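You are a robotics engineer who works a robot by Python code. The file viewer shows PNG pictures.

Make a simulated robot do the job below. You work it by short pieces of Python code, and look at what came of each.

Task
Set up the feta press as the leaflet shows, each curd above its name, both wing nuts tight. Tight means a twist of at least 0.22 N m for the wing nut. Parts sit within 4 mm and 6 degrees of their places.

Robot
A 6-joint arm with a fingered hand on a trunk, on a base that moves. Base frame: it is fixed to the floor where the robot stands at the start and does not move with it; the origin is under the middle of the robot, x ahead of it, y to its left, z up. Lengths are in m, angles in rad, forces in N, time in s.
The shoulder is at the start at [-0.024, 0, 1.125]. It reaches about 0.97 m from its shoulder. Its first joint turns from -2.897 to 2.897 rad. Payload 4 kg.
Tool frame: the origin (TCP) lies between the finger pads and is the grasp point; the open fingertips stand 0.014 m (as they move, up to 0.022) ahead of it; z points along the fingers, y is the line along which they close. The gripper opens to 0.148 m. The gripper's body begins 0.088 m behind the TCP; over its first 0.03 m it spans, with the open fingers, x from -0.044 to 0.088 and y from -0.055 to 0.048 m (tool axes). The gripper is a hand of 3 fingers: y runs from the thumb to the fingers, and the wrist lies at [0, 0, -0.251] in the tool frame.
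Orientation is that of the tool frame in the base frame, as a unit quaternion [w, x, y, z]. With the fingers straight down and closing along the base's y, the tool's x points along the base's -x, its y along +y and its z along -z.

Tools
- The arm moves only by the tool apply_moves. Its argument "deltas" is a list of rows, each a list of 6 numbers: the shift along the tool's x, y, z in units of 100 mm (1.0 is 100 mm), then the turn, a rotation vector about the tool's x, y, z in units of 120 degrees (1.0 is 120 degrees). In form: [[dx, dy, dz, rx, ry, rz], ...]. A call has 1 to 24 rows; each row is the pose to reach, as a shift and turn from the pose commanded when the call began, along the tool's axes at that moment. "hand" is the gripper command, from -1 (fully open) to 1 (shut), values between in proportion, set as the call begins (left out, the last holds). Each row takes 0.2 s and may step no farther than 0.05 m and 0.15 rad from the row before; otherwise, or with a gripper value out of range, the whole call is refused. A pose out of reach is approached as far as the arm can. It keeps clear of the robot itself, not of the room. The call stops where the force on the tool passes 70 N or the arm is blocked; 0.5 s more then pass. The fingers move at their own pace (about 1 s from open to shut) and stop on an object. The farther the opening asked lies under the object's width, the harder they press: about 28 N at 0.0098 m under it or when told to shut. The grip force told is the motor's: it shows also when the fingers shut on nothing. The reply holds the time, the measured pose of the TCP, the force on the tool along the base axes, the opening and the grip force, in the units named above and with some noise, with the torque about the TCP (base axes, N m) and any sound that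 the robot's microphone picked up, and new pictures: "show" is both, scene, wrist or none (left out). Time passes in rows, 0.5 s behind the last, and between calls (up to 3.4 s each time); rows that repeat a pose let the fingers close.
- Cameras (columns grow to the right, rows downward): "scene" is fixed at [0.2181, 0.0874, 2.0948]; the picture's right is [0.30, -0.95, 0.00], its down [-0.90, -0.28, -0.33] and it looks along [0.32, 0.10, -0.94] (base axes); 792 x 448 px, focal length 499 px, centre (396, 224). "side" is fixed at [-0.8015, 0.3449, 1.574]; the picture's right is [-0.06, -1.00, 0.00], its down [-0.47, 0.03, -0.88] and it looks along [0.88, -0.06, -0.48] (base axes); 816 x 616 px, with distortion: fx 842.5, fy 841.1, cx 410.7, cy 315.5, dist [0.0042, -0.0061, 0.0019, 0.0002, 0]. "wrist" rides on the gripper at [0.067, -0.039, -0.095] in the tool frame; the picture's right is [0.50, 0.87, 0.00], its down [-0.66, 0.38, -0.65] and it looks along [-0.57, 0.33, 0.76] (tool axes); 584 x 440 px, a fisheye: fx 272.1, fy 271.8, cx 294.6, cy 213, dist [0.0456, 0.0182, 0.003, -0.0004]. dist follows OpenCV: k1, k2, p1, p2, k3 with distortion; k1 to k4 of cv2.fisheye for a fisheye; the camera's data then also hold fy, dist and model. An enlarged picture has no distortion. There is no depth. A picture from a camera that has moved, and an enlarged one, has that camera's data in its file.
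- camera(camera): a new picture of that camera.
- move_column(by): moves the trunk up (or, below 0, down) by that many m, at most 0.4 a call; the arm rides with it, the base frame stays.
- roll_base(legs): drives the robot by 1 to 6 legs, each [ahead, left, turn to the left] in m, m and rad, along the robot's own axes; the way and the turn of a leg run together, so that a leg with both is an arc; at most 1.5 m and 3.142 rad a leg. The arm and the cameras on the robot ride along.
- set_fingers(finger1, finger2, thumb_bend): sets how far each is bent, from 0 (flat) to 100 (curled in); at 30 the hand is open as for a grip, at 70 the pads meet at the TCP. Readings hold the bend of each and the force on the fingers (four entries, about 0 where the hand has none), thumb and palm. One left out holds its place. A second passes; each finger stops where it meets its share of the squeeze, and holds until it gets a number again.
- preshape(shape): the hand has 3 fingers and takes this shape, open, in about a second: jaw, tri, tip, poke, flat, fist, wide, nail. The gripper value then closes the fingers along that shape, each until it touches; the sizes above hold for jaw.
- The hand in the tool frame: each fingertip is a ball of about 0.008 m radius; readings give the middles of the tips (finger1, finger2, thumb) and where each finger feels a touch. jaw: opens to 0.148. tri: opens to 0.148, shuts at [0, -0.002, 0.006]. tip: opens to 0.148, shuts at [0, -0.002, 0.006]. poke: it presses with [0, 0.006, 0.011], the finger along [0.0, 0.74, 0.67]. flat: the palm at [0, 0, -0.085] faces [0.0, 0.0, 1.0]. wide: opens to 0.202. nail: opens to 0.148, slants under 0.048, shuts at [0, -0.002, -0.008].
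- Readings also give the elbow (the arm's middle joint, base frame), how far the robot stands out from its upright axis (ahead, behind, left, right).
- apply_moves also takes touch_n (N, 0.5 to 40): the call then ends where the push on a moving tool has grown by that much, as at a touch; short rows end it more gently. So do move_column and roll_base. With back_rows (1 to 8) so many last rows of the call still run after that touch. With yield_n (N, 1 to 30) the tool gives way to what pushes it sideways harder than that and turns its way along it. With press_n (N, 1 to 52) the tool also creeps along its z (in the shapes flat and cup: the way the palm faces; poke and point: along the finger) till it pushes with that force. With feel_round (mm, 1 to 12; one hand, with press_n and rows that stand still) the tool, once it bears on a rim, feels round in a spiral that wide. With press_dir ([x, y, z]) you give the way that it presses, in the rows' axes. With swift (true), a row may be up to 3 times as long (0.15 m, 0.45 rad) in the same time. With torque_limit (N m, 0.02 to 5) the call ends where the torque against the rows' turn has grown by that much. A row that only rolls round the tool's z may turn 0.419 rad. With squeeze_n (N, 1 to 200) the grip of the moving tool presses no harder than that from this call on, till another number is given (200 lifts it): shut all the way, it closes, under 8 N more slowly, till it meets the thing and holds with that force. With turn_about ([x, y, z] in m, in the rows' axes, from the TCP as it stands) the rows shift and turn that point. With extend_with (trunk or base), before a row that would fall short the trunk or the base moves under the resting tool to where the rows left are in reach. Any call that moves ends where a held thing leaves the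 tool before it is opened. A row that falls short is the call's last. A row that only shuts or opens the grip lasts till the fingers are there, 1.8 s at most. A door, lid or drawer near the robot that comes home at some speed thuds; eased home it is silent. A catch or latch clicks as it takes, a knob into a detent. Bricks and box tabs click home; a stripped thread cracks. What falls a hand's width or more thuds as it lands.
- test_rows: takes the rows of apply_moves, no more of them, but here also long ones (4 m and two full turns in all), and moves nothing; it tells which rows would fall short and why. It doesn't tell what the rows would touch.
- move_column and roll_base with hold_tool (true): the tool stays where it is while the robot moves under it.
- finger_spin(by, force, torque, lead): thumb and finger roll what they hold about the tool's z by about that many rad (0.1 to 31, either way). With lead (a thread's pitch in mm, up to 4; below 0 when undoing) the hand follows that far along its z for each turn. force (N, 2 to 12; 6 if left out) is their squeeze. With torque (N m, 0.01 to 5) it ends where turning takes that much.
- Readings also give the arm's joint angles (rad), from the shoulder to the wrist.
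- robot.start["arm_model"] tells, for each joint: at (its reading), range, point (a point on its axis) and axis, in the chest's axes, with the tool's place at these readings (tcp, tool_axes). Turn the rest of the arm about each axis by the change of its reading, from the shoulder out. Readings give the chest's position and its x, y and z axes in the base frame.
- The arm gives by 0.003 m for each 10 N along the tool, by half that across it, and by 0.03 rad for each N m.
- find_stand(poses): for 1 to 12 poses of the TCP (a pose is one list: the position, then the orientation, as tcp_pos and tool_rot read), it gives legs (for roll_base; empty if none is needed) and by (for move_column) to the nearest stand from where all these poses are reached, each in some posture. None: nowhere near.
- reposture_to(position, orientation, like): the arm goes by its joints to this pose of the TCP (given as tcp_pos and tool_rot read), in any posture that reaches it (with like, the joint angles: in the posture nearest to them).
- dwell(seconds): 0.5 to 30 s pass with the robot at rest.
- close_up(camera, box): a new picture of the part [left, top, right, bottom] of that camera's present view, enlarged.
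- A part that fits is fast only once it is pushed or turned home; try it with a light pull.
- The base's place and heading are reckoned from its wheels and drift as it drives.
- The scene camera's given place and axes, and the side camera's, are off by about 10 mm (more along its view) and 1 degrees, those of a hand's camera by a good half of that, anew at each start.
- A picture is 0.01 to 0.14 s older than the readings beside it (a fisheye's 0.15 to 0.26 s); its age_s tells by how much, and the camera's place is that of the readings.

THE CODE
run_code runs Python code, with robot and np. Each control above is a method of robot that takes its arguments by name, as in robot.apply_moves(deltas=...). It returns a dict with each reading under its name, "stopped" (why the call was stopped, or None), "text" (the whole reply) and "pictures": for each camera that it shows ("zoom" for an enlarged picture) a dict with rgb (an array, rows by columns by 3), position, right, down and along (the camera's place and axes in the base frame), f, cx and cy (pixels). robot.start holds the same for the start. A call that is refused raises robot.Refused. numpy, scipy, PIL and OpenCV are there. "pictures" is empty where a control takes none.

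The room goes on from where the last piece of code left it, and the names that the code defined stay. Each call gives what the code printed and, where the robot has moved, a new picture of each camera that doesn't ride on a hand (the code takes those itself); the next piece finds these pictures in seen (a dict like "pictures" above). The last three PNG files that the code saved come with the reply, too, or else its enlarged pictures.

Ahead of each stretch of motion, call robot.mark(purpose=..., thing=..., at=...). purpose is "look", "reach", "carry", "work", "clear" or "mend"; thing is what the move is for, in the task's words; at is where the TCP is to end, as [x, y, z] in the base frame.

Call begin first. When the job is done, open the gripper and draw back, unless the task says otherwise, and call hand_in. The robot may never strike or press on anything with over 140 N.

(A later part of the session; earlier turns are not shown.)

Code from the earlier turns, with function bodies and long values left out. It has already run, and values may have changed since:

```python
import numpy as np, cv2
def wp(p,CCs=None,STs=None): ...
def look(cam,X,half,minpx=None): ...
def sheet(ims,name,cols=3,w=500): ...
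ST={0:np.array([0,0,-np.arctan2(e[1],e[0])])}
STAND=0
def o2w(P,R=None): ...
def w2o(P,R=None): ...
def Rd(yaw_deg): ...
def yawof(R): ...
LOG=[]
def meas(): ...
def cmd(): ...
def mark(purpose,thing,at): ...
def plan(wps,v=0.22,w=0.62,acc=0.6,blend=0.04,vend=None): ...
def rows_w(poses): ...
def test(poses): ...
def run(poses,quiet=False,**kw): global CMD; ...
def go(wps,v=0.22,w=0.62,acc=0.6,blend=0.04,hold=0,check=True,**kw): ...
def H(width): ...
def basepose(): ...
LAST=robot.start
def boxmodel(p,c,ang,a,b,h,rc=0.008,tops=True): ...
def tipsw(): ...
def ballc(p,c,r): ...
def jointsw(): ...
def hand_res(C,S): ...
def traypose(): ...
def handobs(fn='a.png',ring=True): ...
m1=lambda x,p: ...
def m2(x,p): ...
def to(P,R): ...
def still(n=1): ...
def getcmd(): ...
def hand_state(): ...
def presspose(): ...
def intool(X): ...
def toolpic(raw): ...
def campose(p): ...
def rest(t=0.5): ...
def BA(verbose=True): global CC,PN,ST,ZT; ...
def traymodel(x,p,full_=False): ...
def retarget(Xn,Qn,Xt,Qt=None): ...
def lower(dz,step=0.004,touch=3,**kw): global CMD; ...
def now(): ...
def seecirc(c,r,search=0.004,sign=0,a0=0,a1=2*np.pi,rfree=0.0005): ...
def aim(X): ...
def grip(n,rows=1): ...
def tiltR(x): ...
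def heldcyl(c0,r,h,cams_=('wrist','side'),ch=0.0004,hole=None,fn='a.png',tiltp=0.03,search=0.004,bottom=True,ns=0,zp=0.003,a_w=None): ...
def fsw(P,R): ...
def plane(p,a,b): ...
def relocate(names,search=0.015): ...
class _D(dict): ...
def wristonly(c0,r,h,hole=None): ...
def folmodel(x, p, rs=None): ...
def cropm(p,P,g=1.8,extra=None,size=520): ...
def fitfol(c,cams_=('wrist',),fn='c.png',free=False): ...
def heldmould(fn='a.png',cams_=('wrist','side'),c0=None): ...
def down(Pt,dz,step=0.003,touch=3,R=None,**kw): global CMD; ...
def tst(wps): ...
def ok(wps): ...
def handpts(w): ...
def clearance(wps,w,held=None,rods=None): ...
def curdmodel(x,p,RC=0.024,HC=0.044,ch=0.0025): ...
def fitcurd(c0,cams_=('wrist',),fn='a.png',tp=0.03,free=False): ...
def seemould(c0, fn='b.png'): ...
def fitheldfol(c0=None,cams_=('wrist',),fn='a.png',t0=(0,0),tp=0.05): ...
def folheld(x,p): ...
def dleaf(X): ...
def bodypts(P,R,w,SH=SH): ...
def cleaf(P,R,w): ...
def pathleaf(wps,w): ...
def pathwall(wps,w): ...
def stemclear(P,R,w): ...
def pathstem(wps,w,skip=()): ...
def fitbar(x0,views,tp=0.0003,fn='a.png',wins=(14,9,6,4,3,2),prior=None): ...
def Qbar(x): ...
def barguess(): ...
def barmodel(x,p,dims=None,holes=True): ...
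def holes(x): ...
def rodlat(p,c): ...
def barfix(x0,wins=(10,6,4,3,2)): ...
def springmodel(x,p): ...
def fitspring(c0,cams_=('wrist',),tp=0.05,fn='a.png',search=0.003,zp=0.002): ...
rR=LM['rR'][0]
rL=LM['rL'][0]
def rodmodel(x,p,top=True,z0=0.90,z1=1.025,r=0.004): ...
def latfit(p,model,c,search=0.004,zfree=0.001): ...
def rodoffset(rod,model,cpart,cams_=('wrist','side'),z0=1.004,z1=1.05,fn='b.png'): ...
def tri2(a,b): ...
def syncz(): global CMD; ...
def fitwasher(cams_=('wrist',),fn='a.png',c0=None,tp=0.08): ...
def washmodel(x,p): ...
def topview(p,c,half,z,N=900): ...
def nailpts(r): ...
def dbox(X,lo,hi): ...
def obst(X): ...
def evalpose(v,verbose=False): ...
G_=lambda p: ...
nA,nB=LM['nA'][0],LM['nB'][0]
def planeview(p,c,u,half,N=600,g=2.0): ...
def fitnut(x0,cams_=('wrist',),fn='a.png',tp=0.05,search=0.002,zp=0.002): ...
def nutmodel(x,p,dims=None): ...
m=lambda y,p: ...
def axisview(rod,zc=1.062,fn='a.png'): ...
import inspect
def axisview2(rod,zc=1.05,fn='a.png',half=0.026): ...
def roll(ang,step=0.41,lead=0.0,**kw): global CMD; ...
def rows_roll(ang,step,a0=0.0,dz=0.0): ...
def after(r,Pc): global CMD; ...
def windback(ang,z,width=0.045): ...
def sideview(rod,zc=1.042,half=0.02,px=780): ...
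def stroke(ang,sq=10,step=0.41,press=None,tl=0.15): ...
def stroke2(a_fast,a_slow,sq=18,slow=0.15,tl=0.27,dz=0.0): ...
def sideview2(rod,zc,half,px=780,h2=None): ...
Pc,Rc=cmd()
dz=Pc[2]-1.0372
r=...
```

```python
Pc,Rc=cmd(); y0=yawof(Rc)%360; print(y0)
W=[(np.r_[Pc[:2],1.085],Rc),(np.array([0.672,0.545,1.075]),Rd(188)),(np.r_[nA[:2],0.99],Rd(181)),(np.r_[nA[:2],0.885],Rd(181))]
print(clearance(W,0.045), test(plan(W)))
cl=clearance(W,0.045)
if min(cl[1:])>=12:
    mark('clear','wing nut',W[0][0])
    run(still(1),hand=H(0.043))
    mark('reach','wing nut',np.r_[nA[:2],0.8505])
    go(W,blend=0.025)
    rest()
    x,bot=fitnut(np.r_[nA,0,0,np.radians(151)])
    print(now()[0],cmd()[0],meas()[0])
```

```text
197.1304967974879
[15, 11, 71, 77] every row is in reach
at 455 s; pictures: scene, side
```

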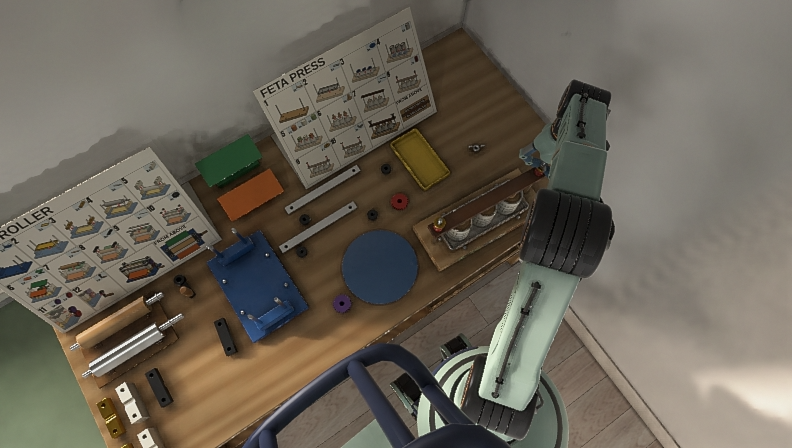

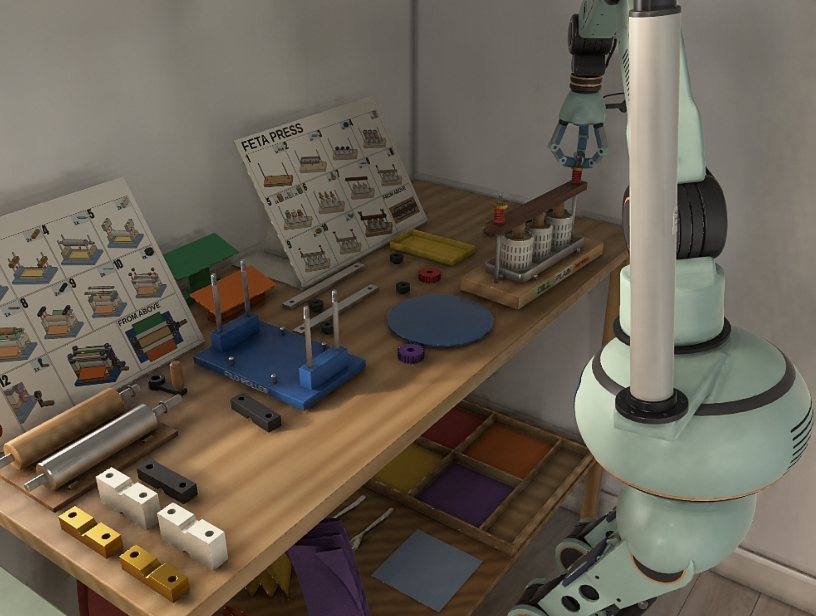

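```python
W=[(np.r_[Pc[:2],1.09],Rc),(np.array([0.672,0.545,1.075]),Rd(188)),(np.r_[nA[:2],0.99],Rd(181)),(np.r_[nA[:2],0.885],Rd(181))]
print(clearance(W,0.045))
mark('clear','wing nut',W[0][0])
run(still(1),hand=H(0.043))
mark('reach','wing nut',np.r_[nA[:2],0.8505])
go(W,blend=0.025)
rest()
x,bot=fitnut(np.r_[nA,0,0,np.radians(151)])
print(now()[0],cmd()[0],meas()[0])
```

```text
[15, 14, 71, 77]
t456 tcp [0.6845 0.4251 1.0369] yaw -162.9 tilt [ 0.2 -0.2] F [0.2 0.1 0.4] M [-0.03  0.02  0.01] w 0.0421 grip 0.0 q [ 0.93  0.4   1.65  0.12  1.01 -2.87]  
t459 tcp [0.6644 0.6038 0.8856] yaw -179.1 tilt [ 0.1 -0.2] F [-0.4 -0.6 -0.2] M [-0.01  0.04 -0.03] w 0.043 grip 0.0 q [ 0.66  0.87  1.22  0.1   0.96 -2.3 ]  
t459 tcp [0.6646 0.6039 0.8858] yaw -179.1 tilt [ 0.1 -0.2] F [0.3 0.8 0.3] M [0.02 0.01 0.05] w 0.043 grip 0.1 q [ 0.66  0.86  1.22  0.1   0.96 -2.3 ]  
nut top [0.665  0.6027 0.8613] tilt [-0.9128 -0.4692] wings 150.16101711109258 bottom [0.6651 0.6025 0.8493] inl 0.66 in tool [ 1.0079  0.6579 25.0778]
[0.6656 0.6038 0.8864] [0.6642 0.6044 0.885 ] [0.6646 0.6039 0.8858]
at 459 s; pictures: scene, side, a.png
```

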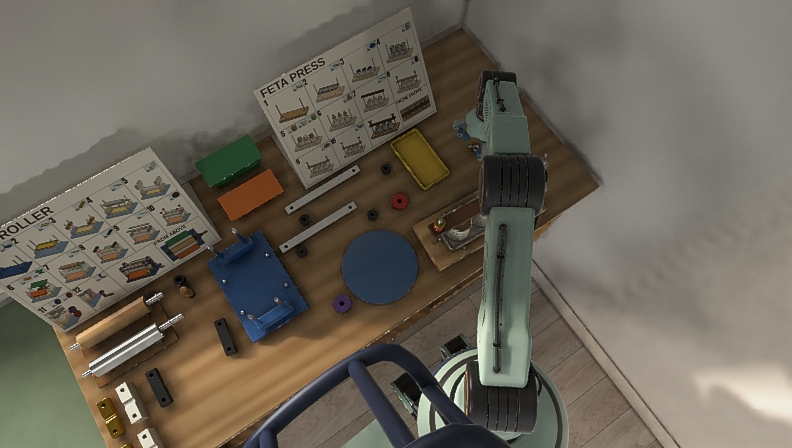

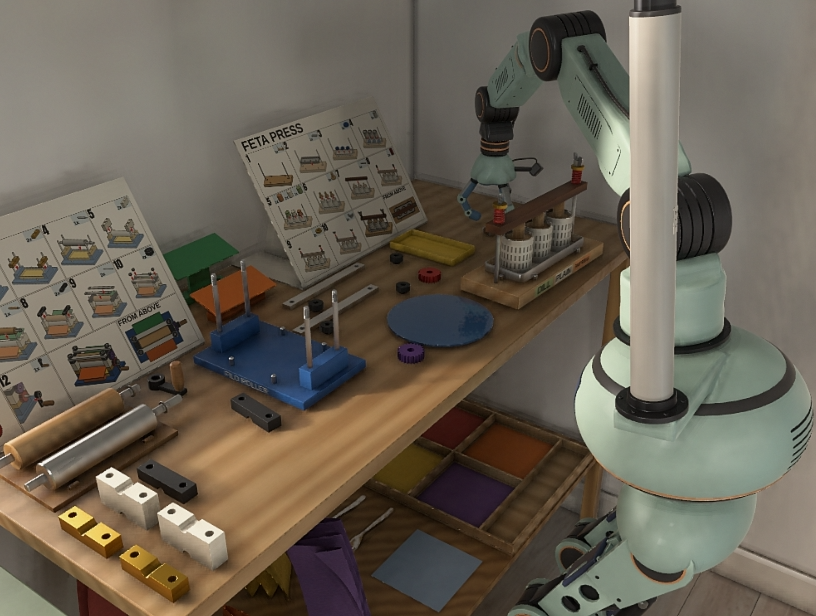

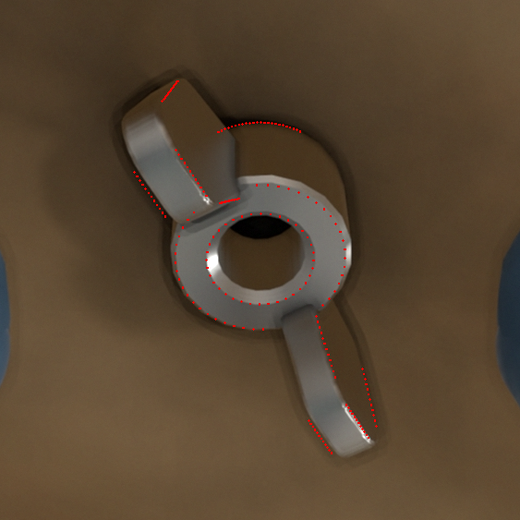

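```python
Pg=np.r_[cmd()[0][:2]+(x[:2]-now()[0][:2]),0.851]; print(Pg)
go([(Pg,Rd(180))],v=0.08)
r=run(still(2),press_n=3); syncz()
r=run(still(3),hand=1,squeeze_n=8,press_n=2); syncz(); hand_state()
rest()
P,R=now()
x,bot=fitnut(np.r_[P[:2],0.8613,0,0,np.radians(150)])
```

```text
[0.6636 0.6033 0.851 ]
t460 tcp [0.6648 0.6018 0.8511] yaw 179.7 tilt [-0.  -0.1] F [-0.2 -0.3  0. ] M [-0.02 -0.03  0.01] w 0.043 grip 0.0 q [ 0.65  0.92  1.23  0.1   0.9  -2.29]  
t461 tcp [0.6647 0.6022 0.8497] yaw 179.7 tilt [-0.  -0.1] F [-0.4  0.3  3.8] M [ 0.06  0.   -0.02] w 0.0431 grip 0.0 q [ 0.65  0.92  1.22  0.1   0.9  -2.29]  
t462 tcp [0.6645 0.6021 0.8497] yaw 179.8 tilt [ 0.1 -0.2] F [-0.4 -0.2  3.7] M [ 0.01 -0.    0.03] w 0.0238 grip 0.0 q [ 0.65  0.92  1.22  0.1   0.9  -2.29]  
tips [[0.0159, 0.0093, -0.0082], [-0.0169, 0.0106, -0.0075], [0.0001, -0.0206, -0.0082]] forces [1.5, 1.5, 0.0, 0.0, 0.6, 0.0] touch [[0.0139, 0.0082, -0.0003], [-0.0149, 0.0084, -0.0017], [0.0009, -0.0187, -0.0008]]
t462 tcp [0.6649 0.6022 0.8499] yaw 179.8 tilt [ 0.1 -0.2] F [1.9 0.2 3.3] M [ 0.    0.   -0.01] w 0.0158 grip 5.9 q [ 0.65  0.92  1.22  0.1   0.9  -2.29]  
nut top [0.6653 0.6015 0.8619] tilt [-0.106   0.8547] wings 150.35851699472695 bottom [0.6652 0.6015 0.8499] inl 0.70 in tool [  0.6843   0.0465 -11.8267]
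at 463 s; pictures: scene, side, a.png
```

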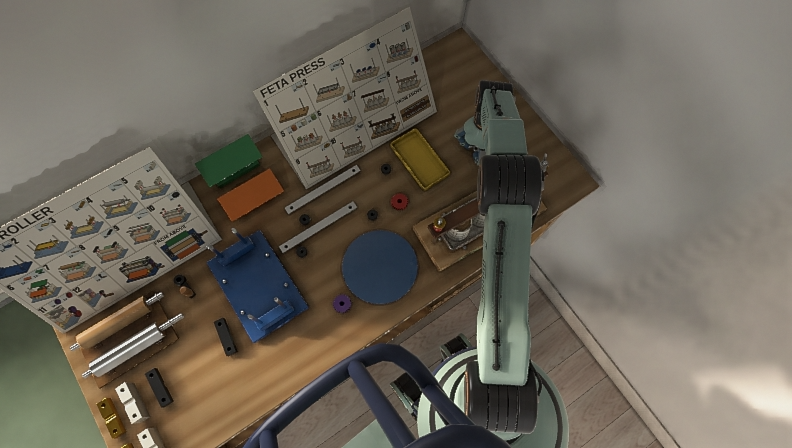

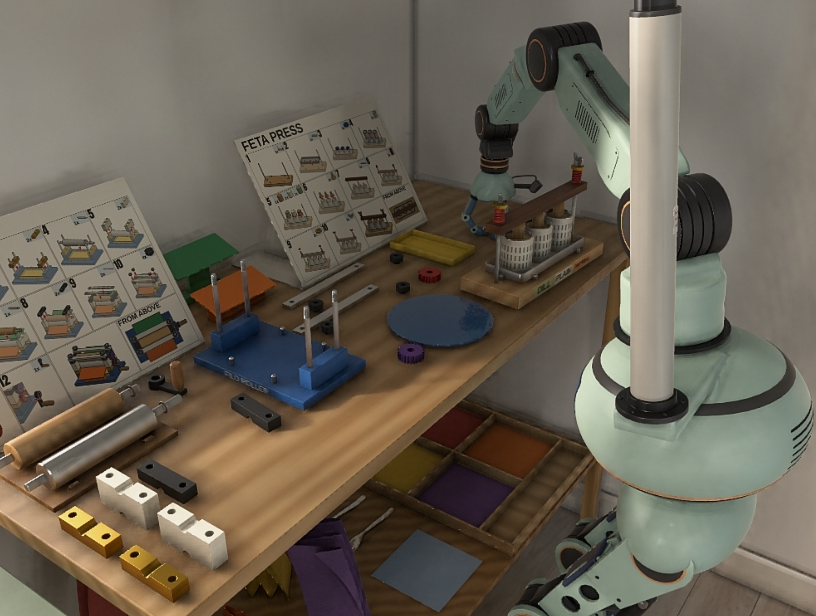

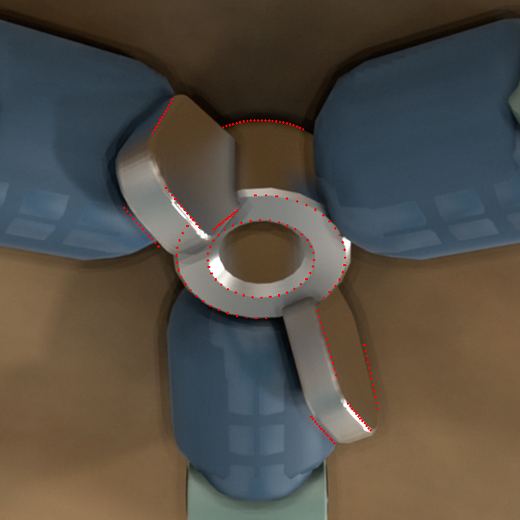

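```python
print(LAST['finger forces'], LAST['finger_force'])
Pc,Rc=cmd()
for yw in (226,229,232,235,238):
    W=[(np.r_[Pc[:2],0.88],Rc),(np.array([0.62,0.585,1.03]),Rd(190)),(np.array([0.50,0.51,1.09]),Rd(215)),(np.r_[rL[:2],1.09],Rd(yw)),(np.r_[rL[:2],1.0585],Rd(yw))]
    print(yw, test(plan(W)))
for yw in (232,):
    ps=[(np.r_[rL[:2],1.09],Rd(200)),(np.r_[rL[:2],1.037],Rd(yw))]+[(np.r_[rL[:2],1.037],Rd(yw-a)) for a in range(30,331,30)]
    print(robot.test_rows(deltas=rows_w(ps))['text'])
print(clearance(W,0.015))
```

```text
[2.1, 0.6, 0.0, 0.1, 3.3, 0.0] 5.9
226 every row is in reach
229 every row is in reach
232 every row is in reach
235 every row is in reach
238 every row is in reach
would fall short: row 10, 11, 12, 13 (row 10: joint 6 at its end (1 is at the shoulder); short by 0.001 m and 1.972 rad; another posture of the arm reaches the last pose; with extend_with the robot looks for a place from which the rows are in reach)
fingertips at the last pose, as now bent (base frame): [[0.607, 0.074, 1.045], [0.587, 0.096, 1.045], [0.615, 0.1, 1.045]]
[73, 66, 92, 17, 2]
at 463 s; pictures: scene, side
```

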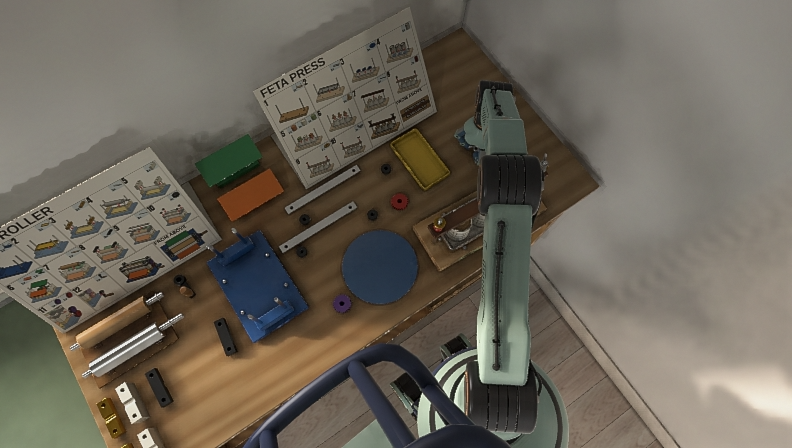

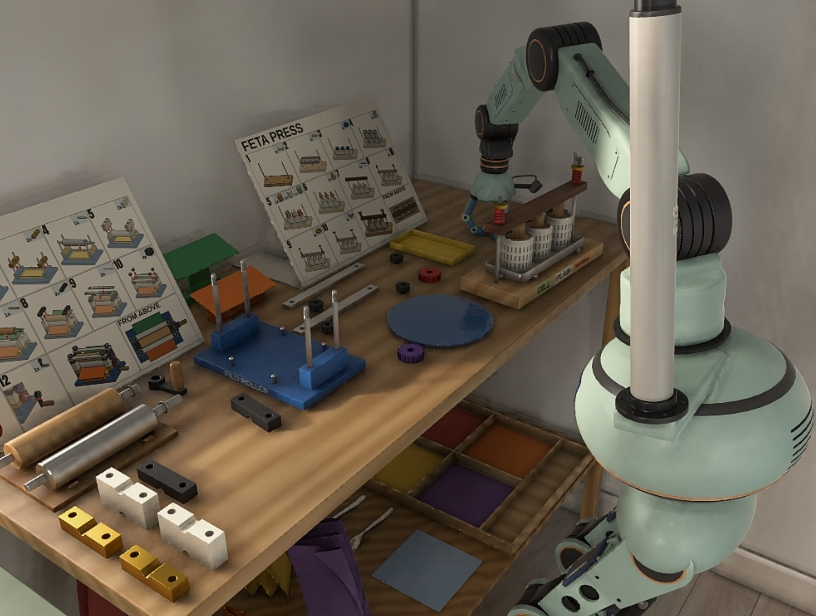

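```python
def mkW(yw): return [(np.r_[Pc[:2],0.885],Rc),(np.array([0.62,0.585,1.03]),Rd(190)),(np.array([0.50,0.51,1.09]),Rd(215)),(np.r_[rL[:2],1.09],Rd(yw)),(np.r_[rL[:2],1.060],Rd(yw))]
ok=[yw for yw in range(232,252,2) if test(plan(mkW(yw))).startswith('every')]; print(ok)
yw=max(ok)-3
r=run(still(1)); hand_state()
if r['finger_force']>7:
    mark('carry','wing nut',np.r_[rL[:2],1.038])
    go(mkW(yw),blend=0.025)
    rest(); hand_state()
    P,R=now(); x,bot=fitnut(np.r_[P[:2],P[2]+0.012,0,0,np.radians(yw-30)],fn='b.png')
    axisview(rL,1.062)
```

```text
[232, 234, 236, 238, 240]
t463 tcp [0.6643 0.602  0.8492] yaw 179.8 tilt [-0.1 -0.2] F [-1.2 -0.6  0.7] M [-0.03  0.02  0.02] w 0.0151 grip 7.7 q [ 0.65  0.92  1.22  0.1   0.9  -2.29]  
tips [[0.0129, 0.0074, -0.0094], [-0.0133, 0.0062, -0.0092], [0.0003, -0.016, -0.0088]] forces [8.8, 6.4, 0.0, 0.0, 4.9, 0.0] touch [[0.0086, 0.0051, -0.007], [-0.0068, 0.005, -0.0096], [0.0014, -0.0095, -0.0091]]
t466 tcp [0.4102 0.4466 1.0582] yaw -123.0 tilt [ 0.  -0.1] F [ 0.1  0.3 -0.5] M [-0.01  0.01  0.  ] w 0.0151 grip 7.5 q [ 0.39 -0.02  2.14  0.06  0.91 -2.99]  
t467 tcp [0.4102 0.4468 1.0583] yaw -123.1 tilt [ 0.  -0.2] F [-0.7  0.4  0.4] M [-0.01  0.02 -0.01] w 0.0151 grip 8.3 q [ 0.39 -0.02  2.14  0.06  0.91 -2.99]  
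tips [[0.0129, 0.0074, -0.0094], [-0.0118, 0.006, -0.0084], [0.0003, -0.016, -0.0088]] forces [7.3, 6.5, 0.1, 0.0, 4.9, 0.0] touch [[0.0079, 0.0045, -0.0087], [-0.0074, 0.0051, -0.0089], [0.0016, -0.0098, -0.0085]]
nut top [0.4118 0.4482 1.0715] tilt [-0.1825  0.2174] wings 205.8370835480368 bottom [0.4117 0.4482 1.0595] inl 0.74 in tool [  0.7128   0.038  -12.6889]
wrist n [-0.0403 -0.9992] rod 0.4370875406079986 0.4875
side n [-0.4752  0.8799] rod -0.09234838565847744 0.7875
at 467 s; pictures: scene, side, b.png, a.png
```

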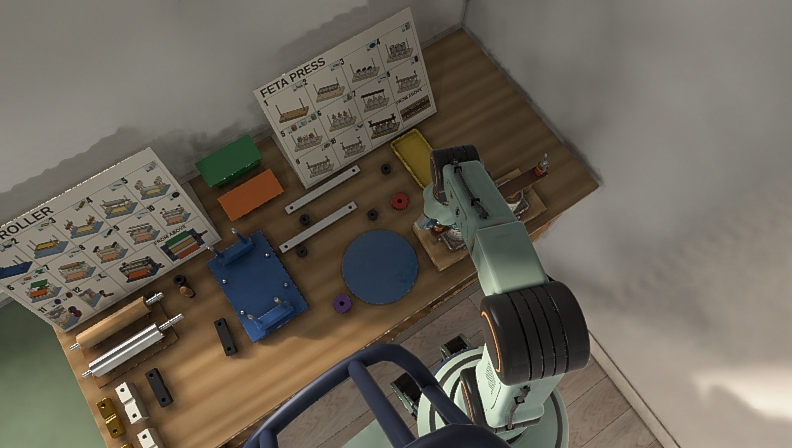

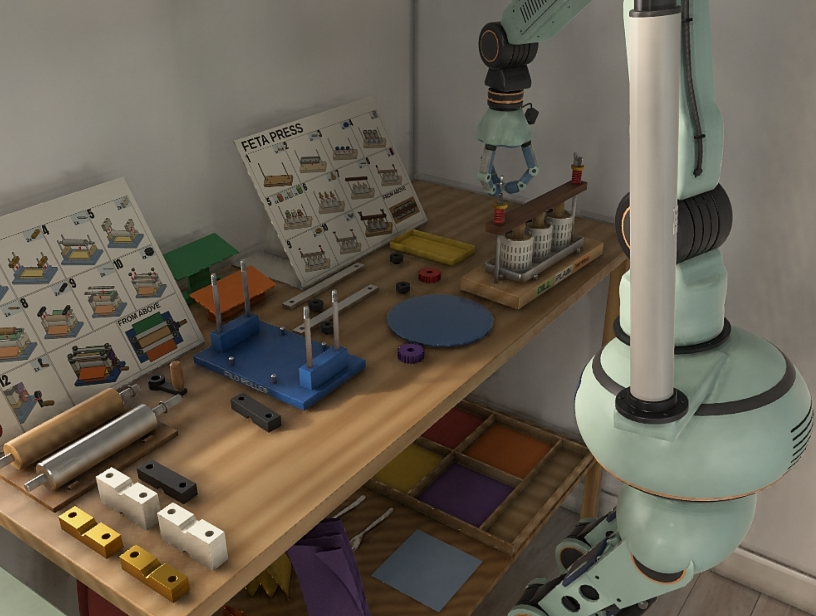

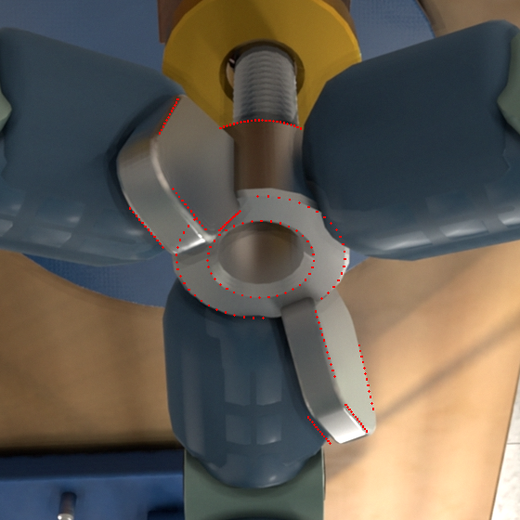

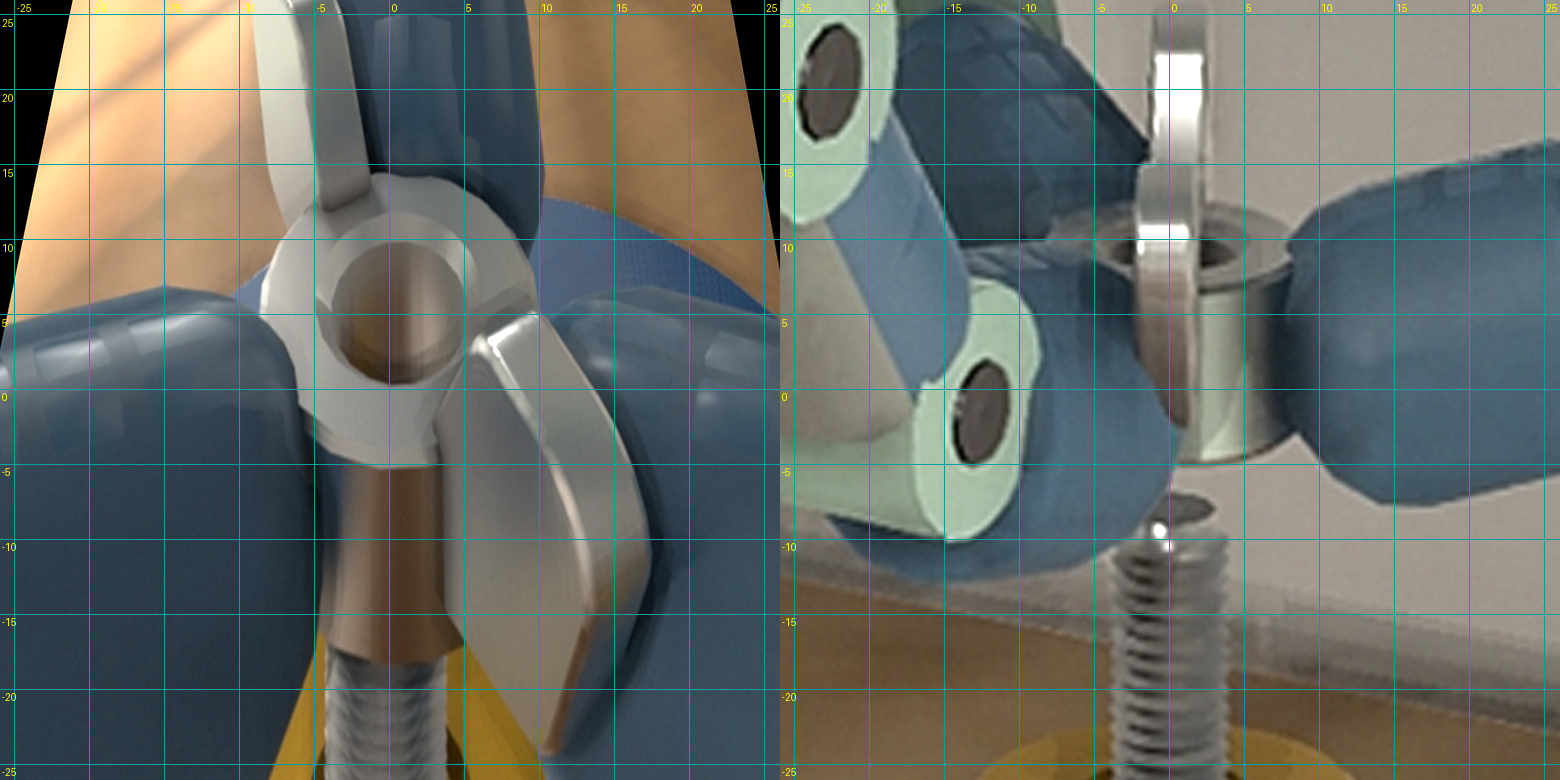

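```python
Pc,Rc=cmd(); xyL=Pc[:2]+np.array([-0.0014,-0.0009]); print(xyL)
zs=[1.0585,1.0565,1.054,1.0515,1.049,1.0465,1.044,1.042,1.040,1.0385,1.037]
r=run([(np.r_[xyL,z],Rc) for z in zs],touch_n=3)
g=o2w(*getcmd()); CMD=w2o(np.r_[xyL,g[0][2]],Rc); print(cmd()[0], g[0]); hand_state()
r=rest(); print(r['mean force'])
axisview2(rL,1.048)
```

```text
[0.4075 0.4473]
t470 tcp [0.4084 0.4459 1.0383] yaw -123.1 tilt [ 0.  -0.2] F [ 1.7 -0.3  0.9] M [-0.04  0.   -0.06] w 0.0148 grip 7.4 q [ 0.38  0.01  2.17  0.06  0.85 -2.99] STOP: stopped in row 11: the force on the tool changed by as much as was asked; the commanded pose now lies on the row's line, as far along as the tool got 
[0.4075 0.4473 1.0388] [0.4073 0.4468 1.0388]
tips [[0.0129, 0.0074, -0.0094], [-0.0121, 0.0067, -0.0091], [0.0003, -0.016, -0.0088]] forces [8.9, 7.2, 0.0, 0.0, 5.2, 0.1] touch [[0.0094, 0.0039, -0.0079], [-0.007, 0.004, -0.0089], [0.0008, -0.0088, -0.0084]]
t470 tcp [0.4082 0.446  1.0384] yaw -123.1 tilt [ 0.  -0.2] F [ 1.9 -1.7  0.6] M [0.01 0.03 0.  ] w 0.0148 grip 8.1 q [ 0.38  0.01  2.17  0.06  0.85 -2.99]  
[0.18, -0.9, 0.44]
at 470 s; pictures: scene, side, a.png
```

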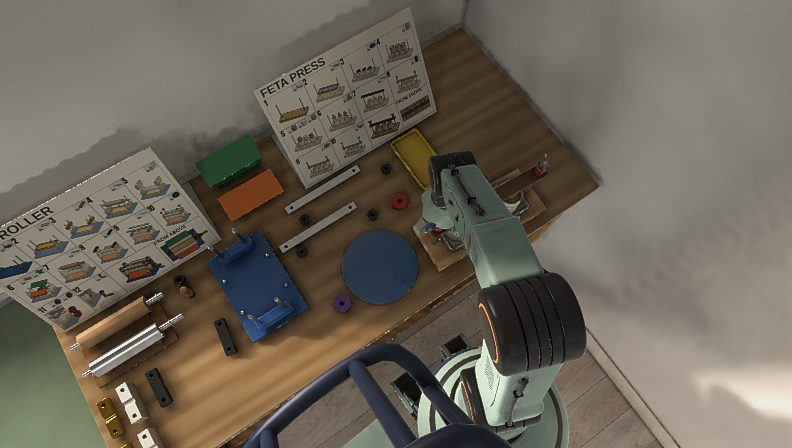

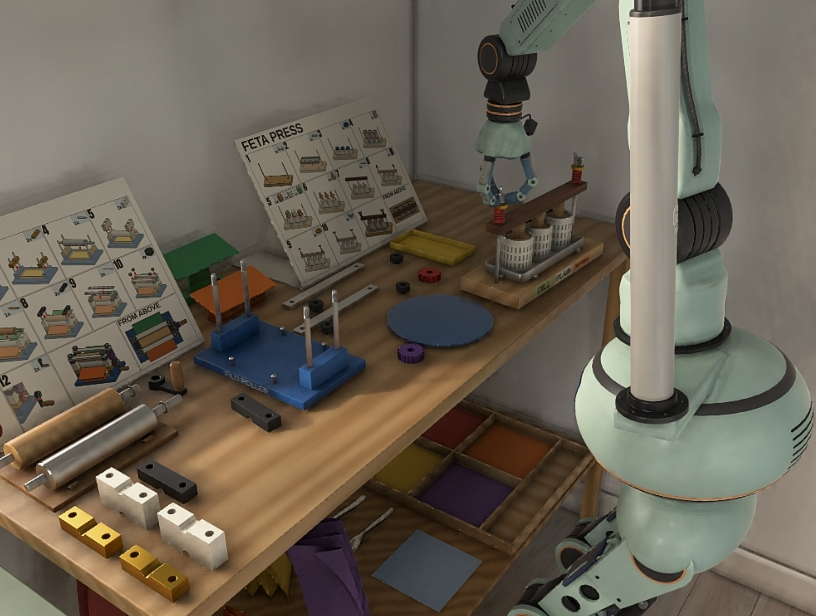

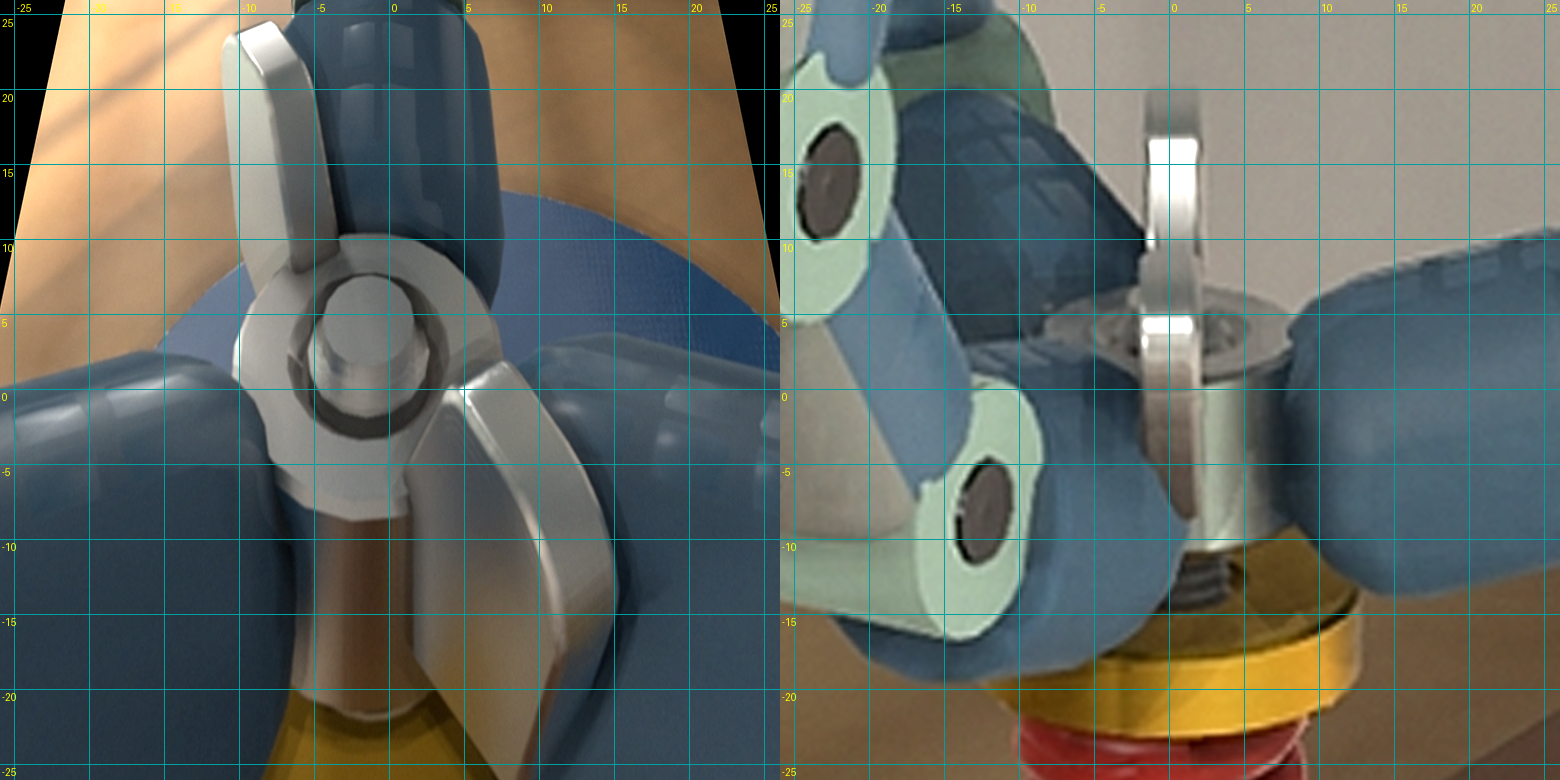

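```python
t=robot.test_rows(deltas=rows_roll(5.83,0.417))['text']; print(t)
if t.startswith('every'):
    mark('work','wing nut',np.r_[rL[:2],1.037])
    r=roll(5.83,step=0.417,press_n=3,torque_limit=0.15); hand_state()
    i1=sideview(rL)
    r=windback(np.radians(300),1.0368); i2=sideview(rL)
    sheet([i1,i2],'a.png',2,780)
```

```text
every row is in reach
fingertips at the last pose, as now bent (base frame): [[0.606, 0.076, 1.048], [0.589, 0.094, 1.048], [0.613, 0.101, 1.048]]
t473 tcp [0.4076 0.4469 1.0371] yaw -97.4 tilt [-0.2  0.3] F [ 1.6 -2.3  1.7] M [ 0.03 -0.01  0.  ] w 0.0148 grip 7.7 q [0.38 0.01 2.17 0.07 0.84 2.84]  
  turned 334 deg, sank 1.5 mm None None
tips [[0.013, 0.0076, -0.0074], [-0.0121, 0.0067, -0.0091], [0.0003, -0.016, -0.0088]] forces [10.1, 6.7, 0.0, 0.0, 4.9, 0.1] touch [[0.0084, 0.0046, -0.0083], [-0.0069, 0.0049, -0.009], [0.0029, -0.01, -0.0082]]
t478 tcp [0.4071 0.4473 1.0397] yaw -156.9 tilt [ 0.1 -0.2] F [ 0.3 -0.8 -0.2] M [-0.   -0.03  0.  ] w 0.0474 grip 0.1 q [ 0.38  0.01  2.17  0.06  0.84 -2.4 ]
at 478 s; pictures: scene, side, a.png
```

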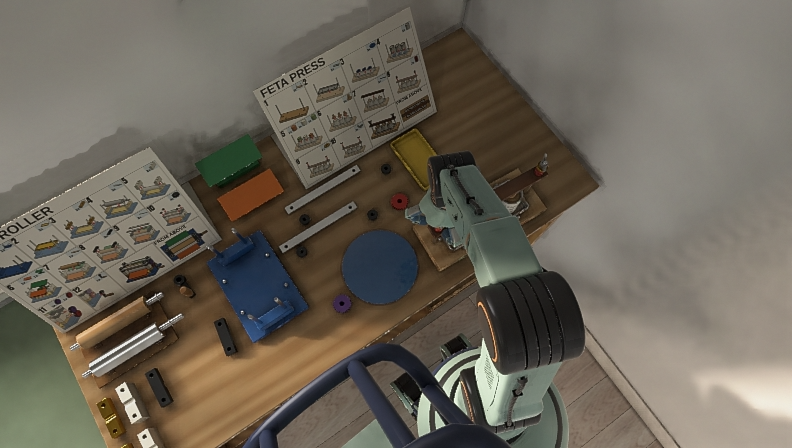

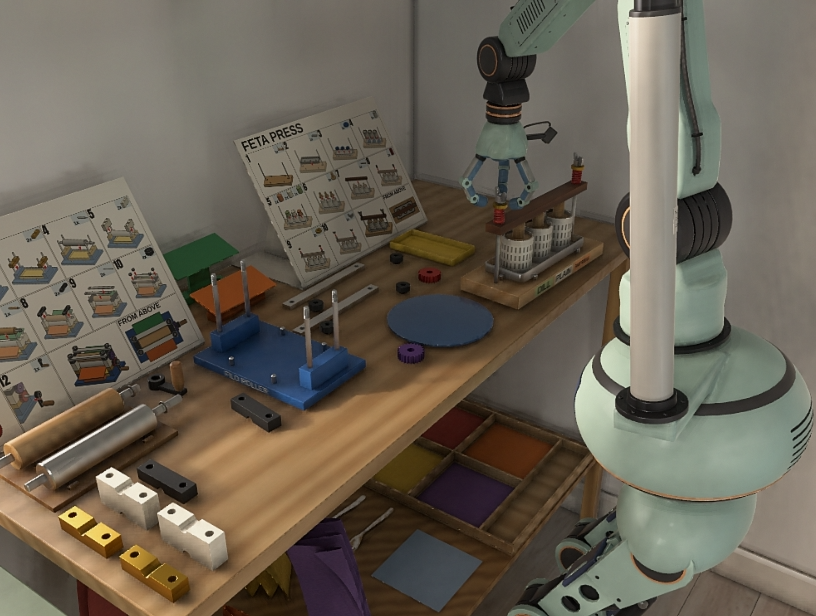

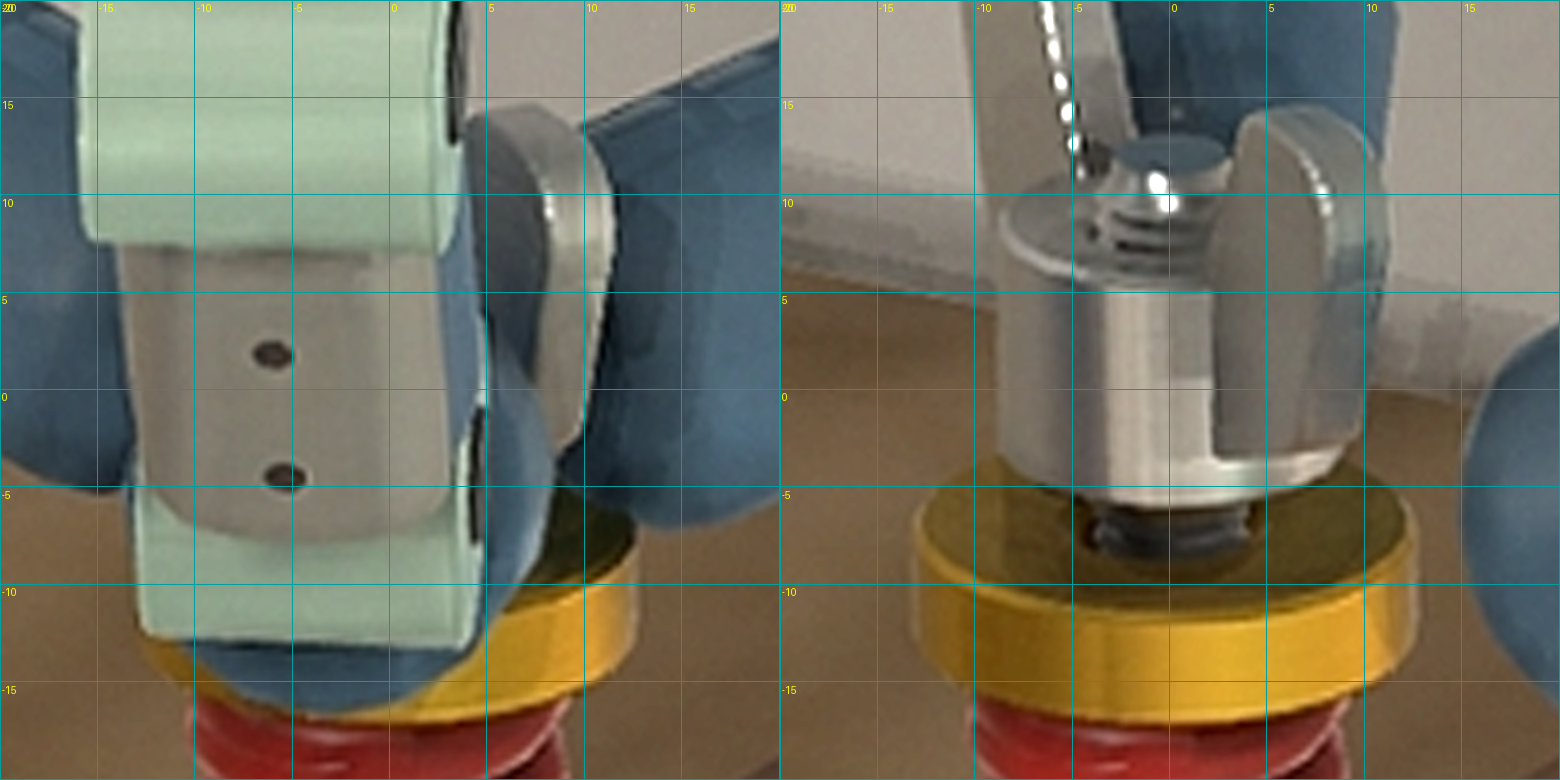

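```python
print(cmd()[0])
def windback(ang,z,width=0.045):
    Pc,Rc=cmd(); dz=0.5*(Pc[2]+meas()[0][2])-z
    rows=[[0.]*6]+rows_roll(-0.14,0.14,0,dz)+rows_roll(-(ang-0.14),0.41,-0.14,dz)
    r=robot.apply_moves(deltas=rows,hand=H(width)); after(r,Pc); print('   cmd z',cmd()[0][2]); return r
ims=[]
for k in range(3):
    r=stroke(np.radians(300))
    if r['stopped']: break
    r=windback(np.radians(300),1.0376); ims.append(sideview(rL,px=520))
    if r['stopped']: break
sheet(ims,'a.png',3,520)
```

```text
[0.4075 0.4473 1.0372]
t482 tcp [0.4063 0.444  1.0366] yaw -97.4 tilt [-0.3 -0.1] F [ 0.6 -5.2  0.1] M [0.07 0.02 0.03] w 0.0169 grip 10.2 q [0.38 0.01 2.18 0.07 0.84 2.84]  
  turned 300 deg, cmd sank 0.2 mm None
tips [[0.0123, 0.0084, -0.0111], [-0.0094, 0.0072, -0.0071], [0.0002, -0.0158, -0.0103]] forces [5.2, 9.6, 0.1, 0.0, 3.9, 0.0] touch [[0.0091, 0.0031, -0.007], [-0.0055, 0.0043, -0.0088], [0.0009, -0.0104, -0.0095]]
t487 tcp [0.4079 0.4479 1.037 ] yaw -156.8 tilt [-0.1 -0.1] F [0.2 0.1 0.6] M [0.04 0.   0.01] w 0.0469 grip 0.0 q [ 0.38  0.01  2.17  0.07  0.84 -2.4 ]  
   cmd z 1.0371897142338167
t491 tcp [0.4077 0.4464 1.0363] yaw -97.1 tilt [-0.1 -0. ] F [-1.9 -1.   0.9] M [-0.01  0.    0.03] w 0.0126 grip 10.1 q [0.38 0.01 2.17 0.07 0.84 2.84]  
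  turned 300 deg, cmd sank -0.4 mm None
tips [[0.0138, 0.0073, -0.0089], [-0.0112, 0.0062, -0.0085], [0.0003, -0.0141, -0.0077]] forces [8.4, 9.4, 0.0, 0.0, 7.0, 0.0] touch [[0.0094, 0.0053, -0.0083], [-0.0056, 0.0041, -0.0075], [0.0019, -0.0107, -0.0074]]
t495 tcp [0.4073 0.4474 1.038 ] yaw -156.8 tilt [0.1 0.1] F [0.1 0.1 1.2] M [0.04 0.01 0.01] w 0.0471 grip 0.1 q [ 0.38  0.01  2.17  0.07  0.84 -2.4 ]  
   cmd z 1.0381567915920287
t500 tcp [0.4074 0.4475 1.0377] yaw -97.0 tilt [0. 0.] F [ 0.3 -0.  -0.4] M [-0.03 -0.03  0.03] w 0.0154 grip 7.5 q [0.38 0.01 2.17 0.06 0.84 2.84]  
  turned 300 deg, cmd sank 0.2 mm None
tips [[0.0161, 0.0076, -0.0095], [-0.0125, 0.0066, -0.0079], [0.0005, -0.0135, -0.0085]] forces [3.2, 8.8, 0.0, 0.0, 6.7, 0.0] touch [[0.0113, 0.012, -0.0092], [-0.0072, 0.0037, -0.008], [-0.0022, -0.0101, -0.0095]]
t504 tcp [0.4078 0.4474 1.0384] yaw -157.2 tilt [-0.  -0.1] F [0.2 0.1 0.3] M [ 0.02 -0.02  0.  ] w 0.0477 grip 0.2 q [ 0.38  0.01  2.17  0.06  0.85 -2.39]  
   cmd z 1.0384565104626096
at 504 s; pictures: scene, side, a.png
```

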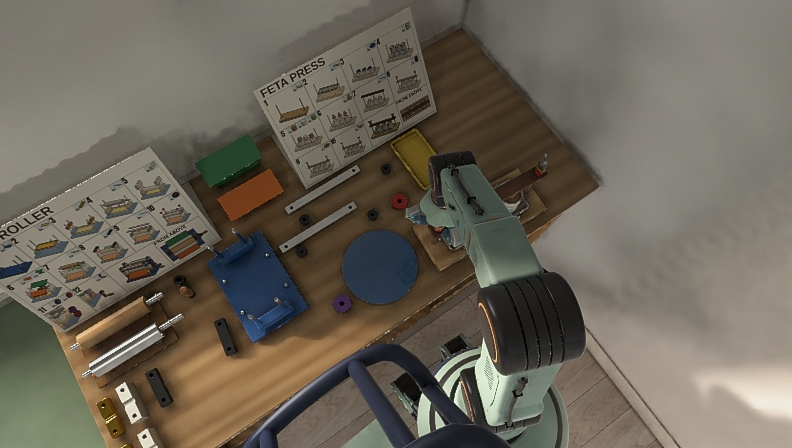

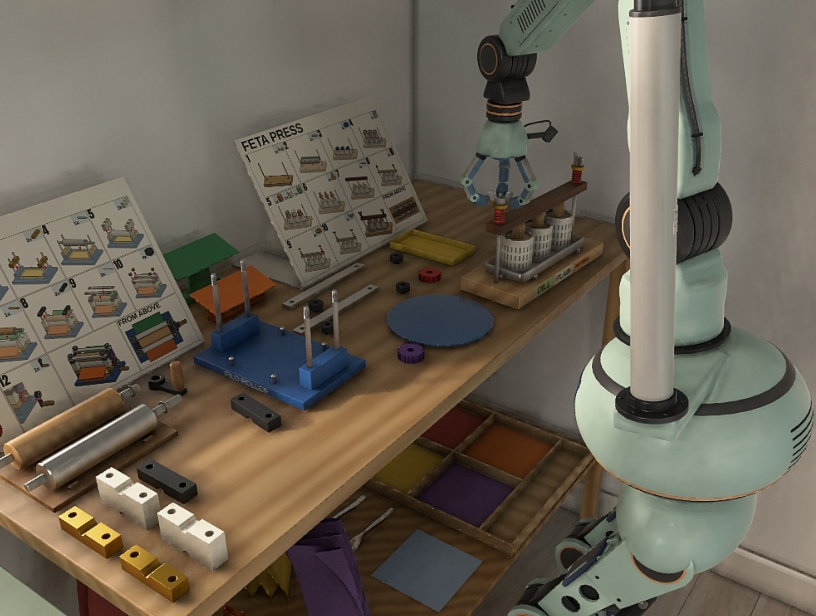

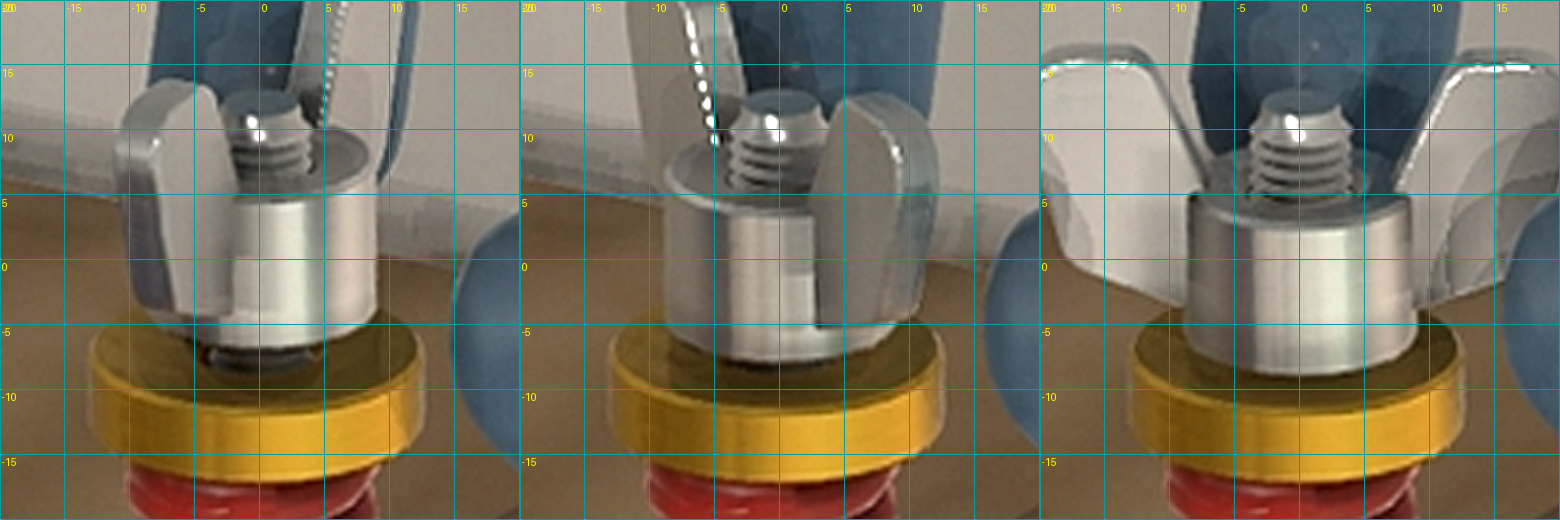

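```python
def close_at(z,sq):
    Pc,Rc=cmd(); dz=0.5*(Pc[2]+meas()[0][2])-z
    r=robot.apply_moves(deltas=[[0,0,float(dz/0.1),0,0,0]]*4,hand=1,squeeze_n=sq); after(r,Pc)
    for i in range(2):
        if r['finger_force']>0.8*sq: break
        r=robot.apply_moves(deltas=[[0.]*6]); after(r,Pc)
    hand_state(); return r
def turn(ang,step,tl):
    Pc,Rc=cmd(); q0=LAST['joint angles'][-1]
    r=robot.apply_moves(deltas=rows_roll(ang,step),torque_limit=tl); after(r,Pc)
    print('  turned %.0f deg'%(np.degrees(LAST['joint angles'][-1]-q0)), r['stopped'], 'moment',r['moment']); hand_state(); return r
close_at(1.0372,18)
r=turn(np.radians(270),0.2,0.22)
print(r['text'])
sheet([sideview2(rL,1.03,0.025),sideview2(rR,1.03,0.025)],'a.png',2,780)
```

```text
t505 tcp [0.4072 0.4476 1.0386] yaw -157.0 tilt [-0.  -0.1] F [-1.2 -0.4  0.5] M [ 0.01 -0.04  0.03] w 0.0201 grip 0.1 q [ 0.38  0.01  2.17  0.06  0.84 -2.4 ]  
t506 tcp [0.4064 0.4472 1.0366] yaw -157.0 tilt [-0.  -0.1] F [-2.6  0.7  0.5] M [-0.   -0.04  0.02] w 0.0139 grip 17.9 q [ 0.38  0.01  2.17  0.06  0.84 -2.4 ]  
tips [[0.0129, 0.0082, -0.0084], [-0.0099, 0.007, -0.0088], [0.0002, -0.0156, -0.0091]] forces [10.3, 11.8, 0.1, 0.0, 11.2, 0.0] touch [[0.0089, 0.0042, -0.0057], [-0.0064, 0.0031, -0.0074], [0.002, -0.0095, -0.007]]
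t511 tcp [0.4069 0.445  1.0369] yaw -67.4 tilt [0.2 0.1] F [-0.5 -3.6 -0.4] M [ 0.03 -0.03  0.04] w 0.0118 grip 18.4 q [0.38 0.   2.18 0.06 0.83 2.33]  
  turned 270 deg None moment [0.0, -0.04, 0.04]
tips [[0.0129, 0.0082, -0.0084], [-0.0088, 0.0088, -0.0072], [-0.0004, -0.0142, -0.008]] forces [16.1, 16.2, 0.0, 0.0, 16.6, 0.0] touch [[0.0095, 0.004, -0.0047], [-0.0058, 0.0042, -0.0069], [0.002, -0.0089, -0.0056]]
t: 511.4
tcp_pos: [0.6002, 0.0893, 1.0369]
tool_rot: [0.0, 0.989, -0.149, 0.002]
wrist_force: [-2.7, -2.4, -0.4]
moment: [0.0, -0.04, 0.04]
width: 0.0118
finger_force: 18.4
shape: nail
bend: [72.0, 73.0, 60.0]
finger forces: [16.1, 16.2, 0.0, 0.0, 16.6, 0.0]
fingertips: [[0.0129, 0.0082, -0.0084], [-0.0088, 0.0088, -0.0072], [-0.0004, -0.0142, -0.008]]
touch: [[0.0095, 0.004, -0.0047], [-0.0058, 0.0042, -0.0069], [0.002, -0.0089, -0.0056]]
joint angles: [0.379, 0.005, 0.0, 2.18, 0.063, 0.834, 2.325]
elbow: [0.347, -0.0348, 1.489]
joints allow a turn about the tool's z of: [0.698, -5.236]
trunk travel left (down, up): [-0.275, 0.042]
robot x, y, heading: [0.298, -0.0732, 0.872]
stands out: [0.409, 0.278, 0.333, 0.26]
chest position: [0.2613, -0.1147, 1.1288]
chest axes: [[0.638, 0.7587, -0.1319], [-0.7653, 0.6436, 0.0001], [0.085, 0.1009, 0.9913]]
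at 511 s; pictures: scene, side, a.png
```

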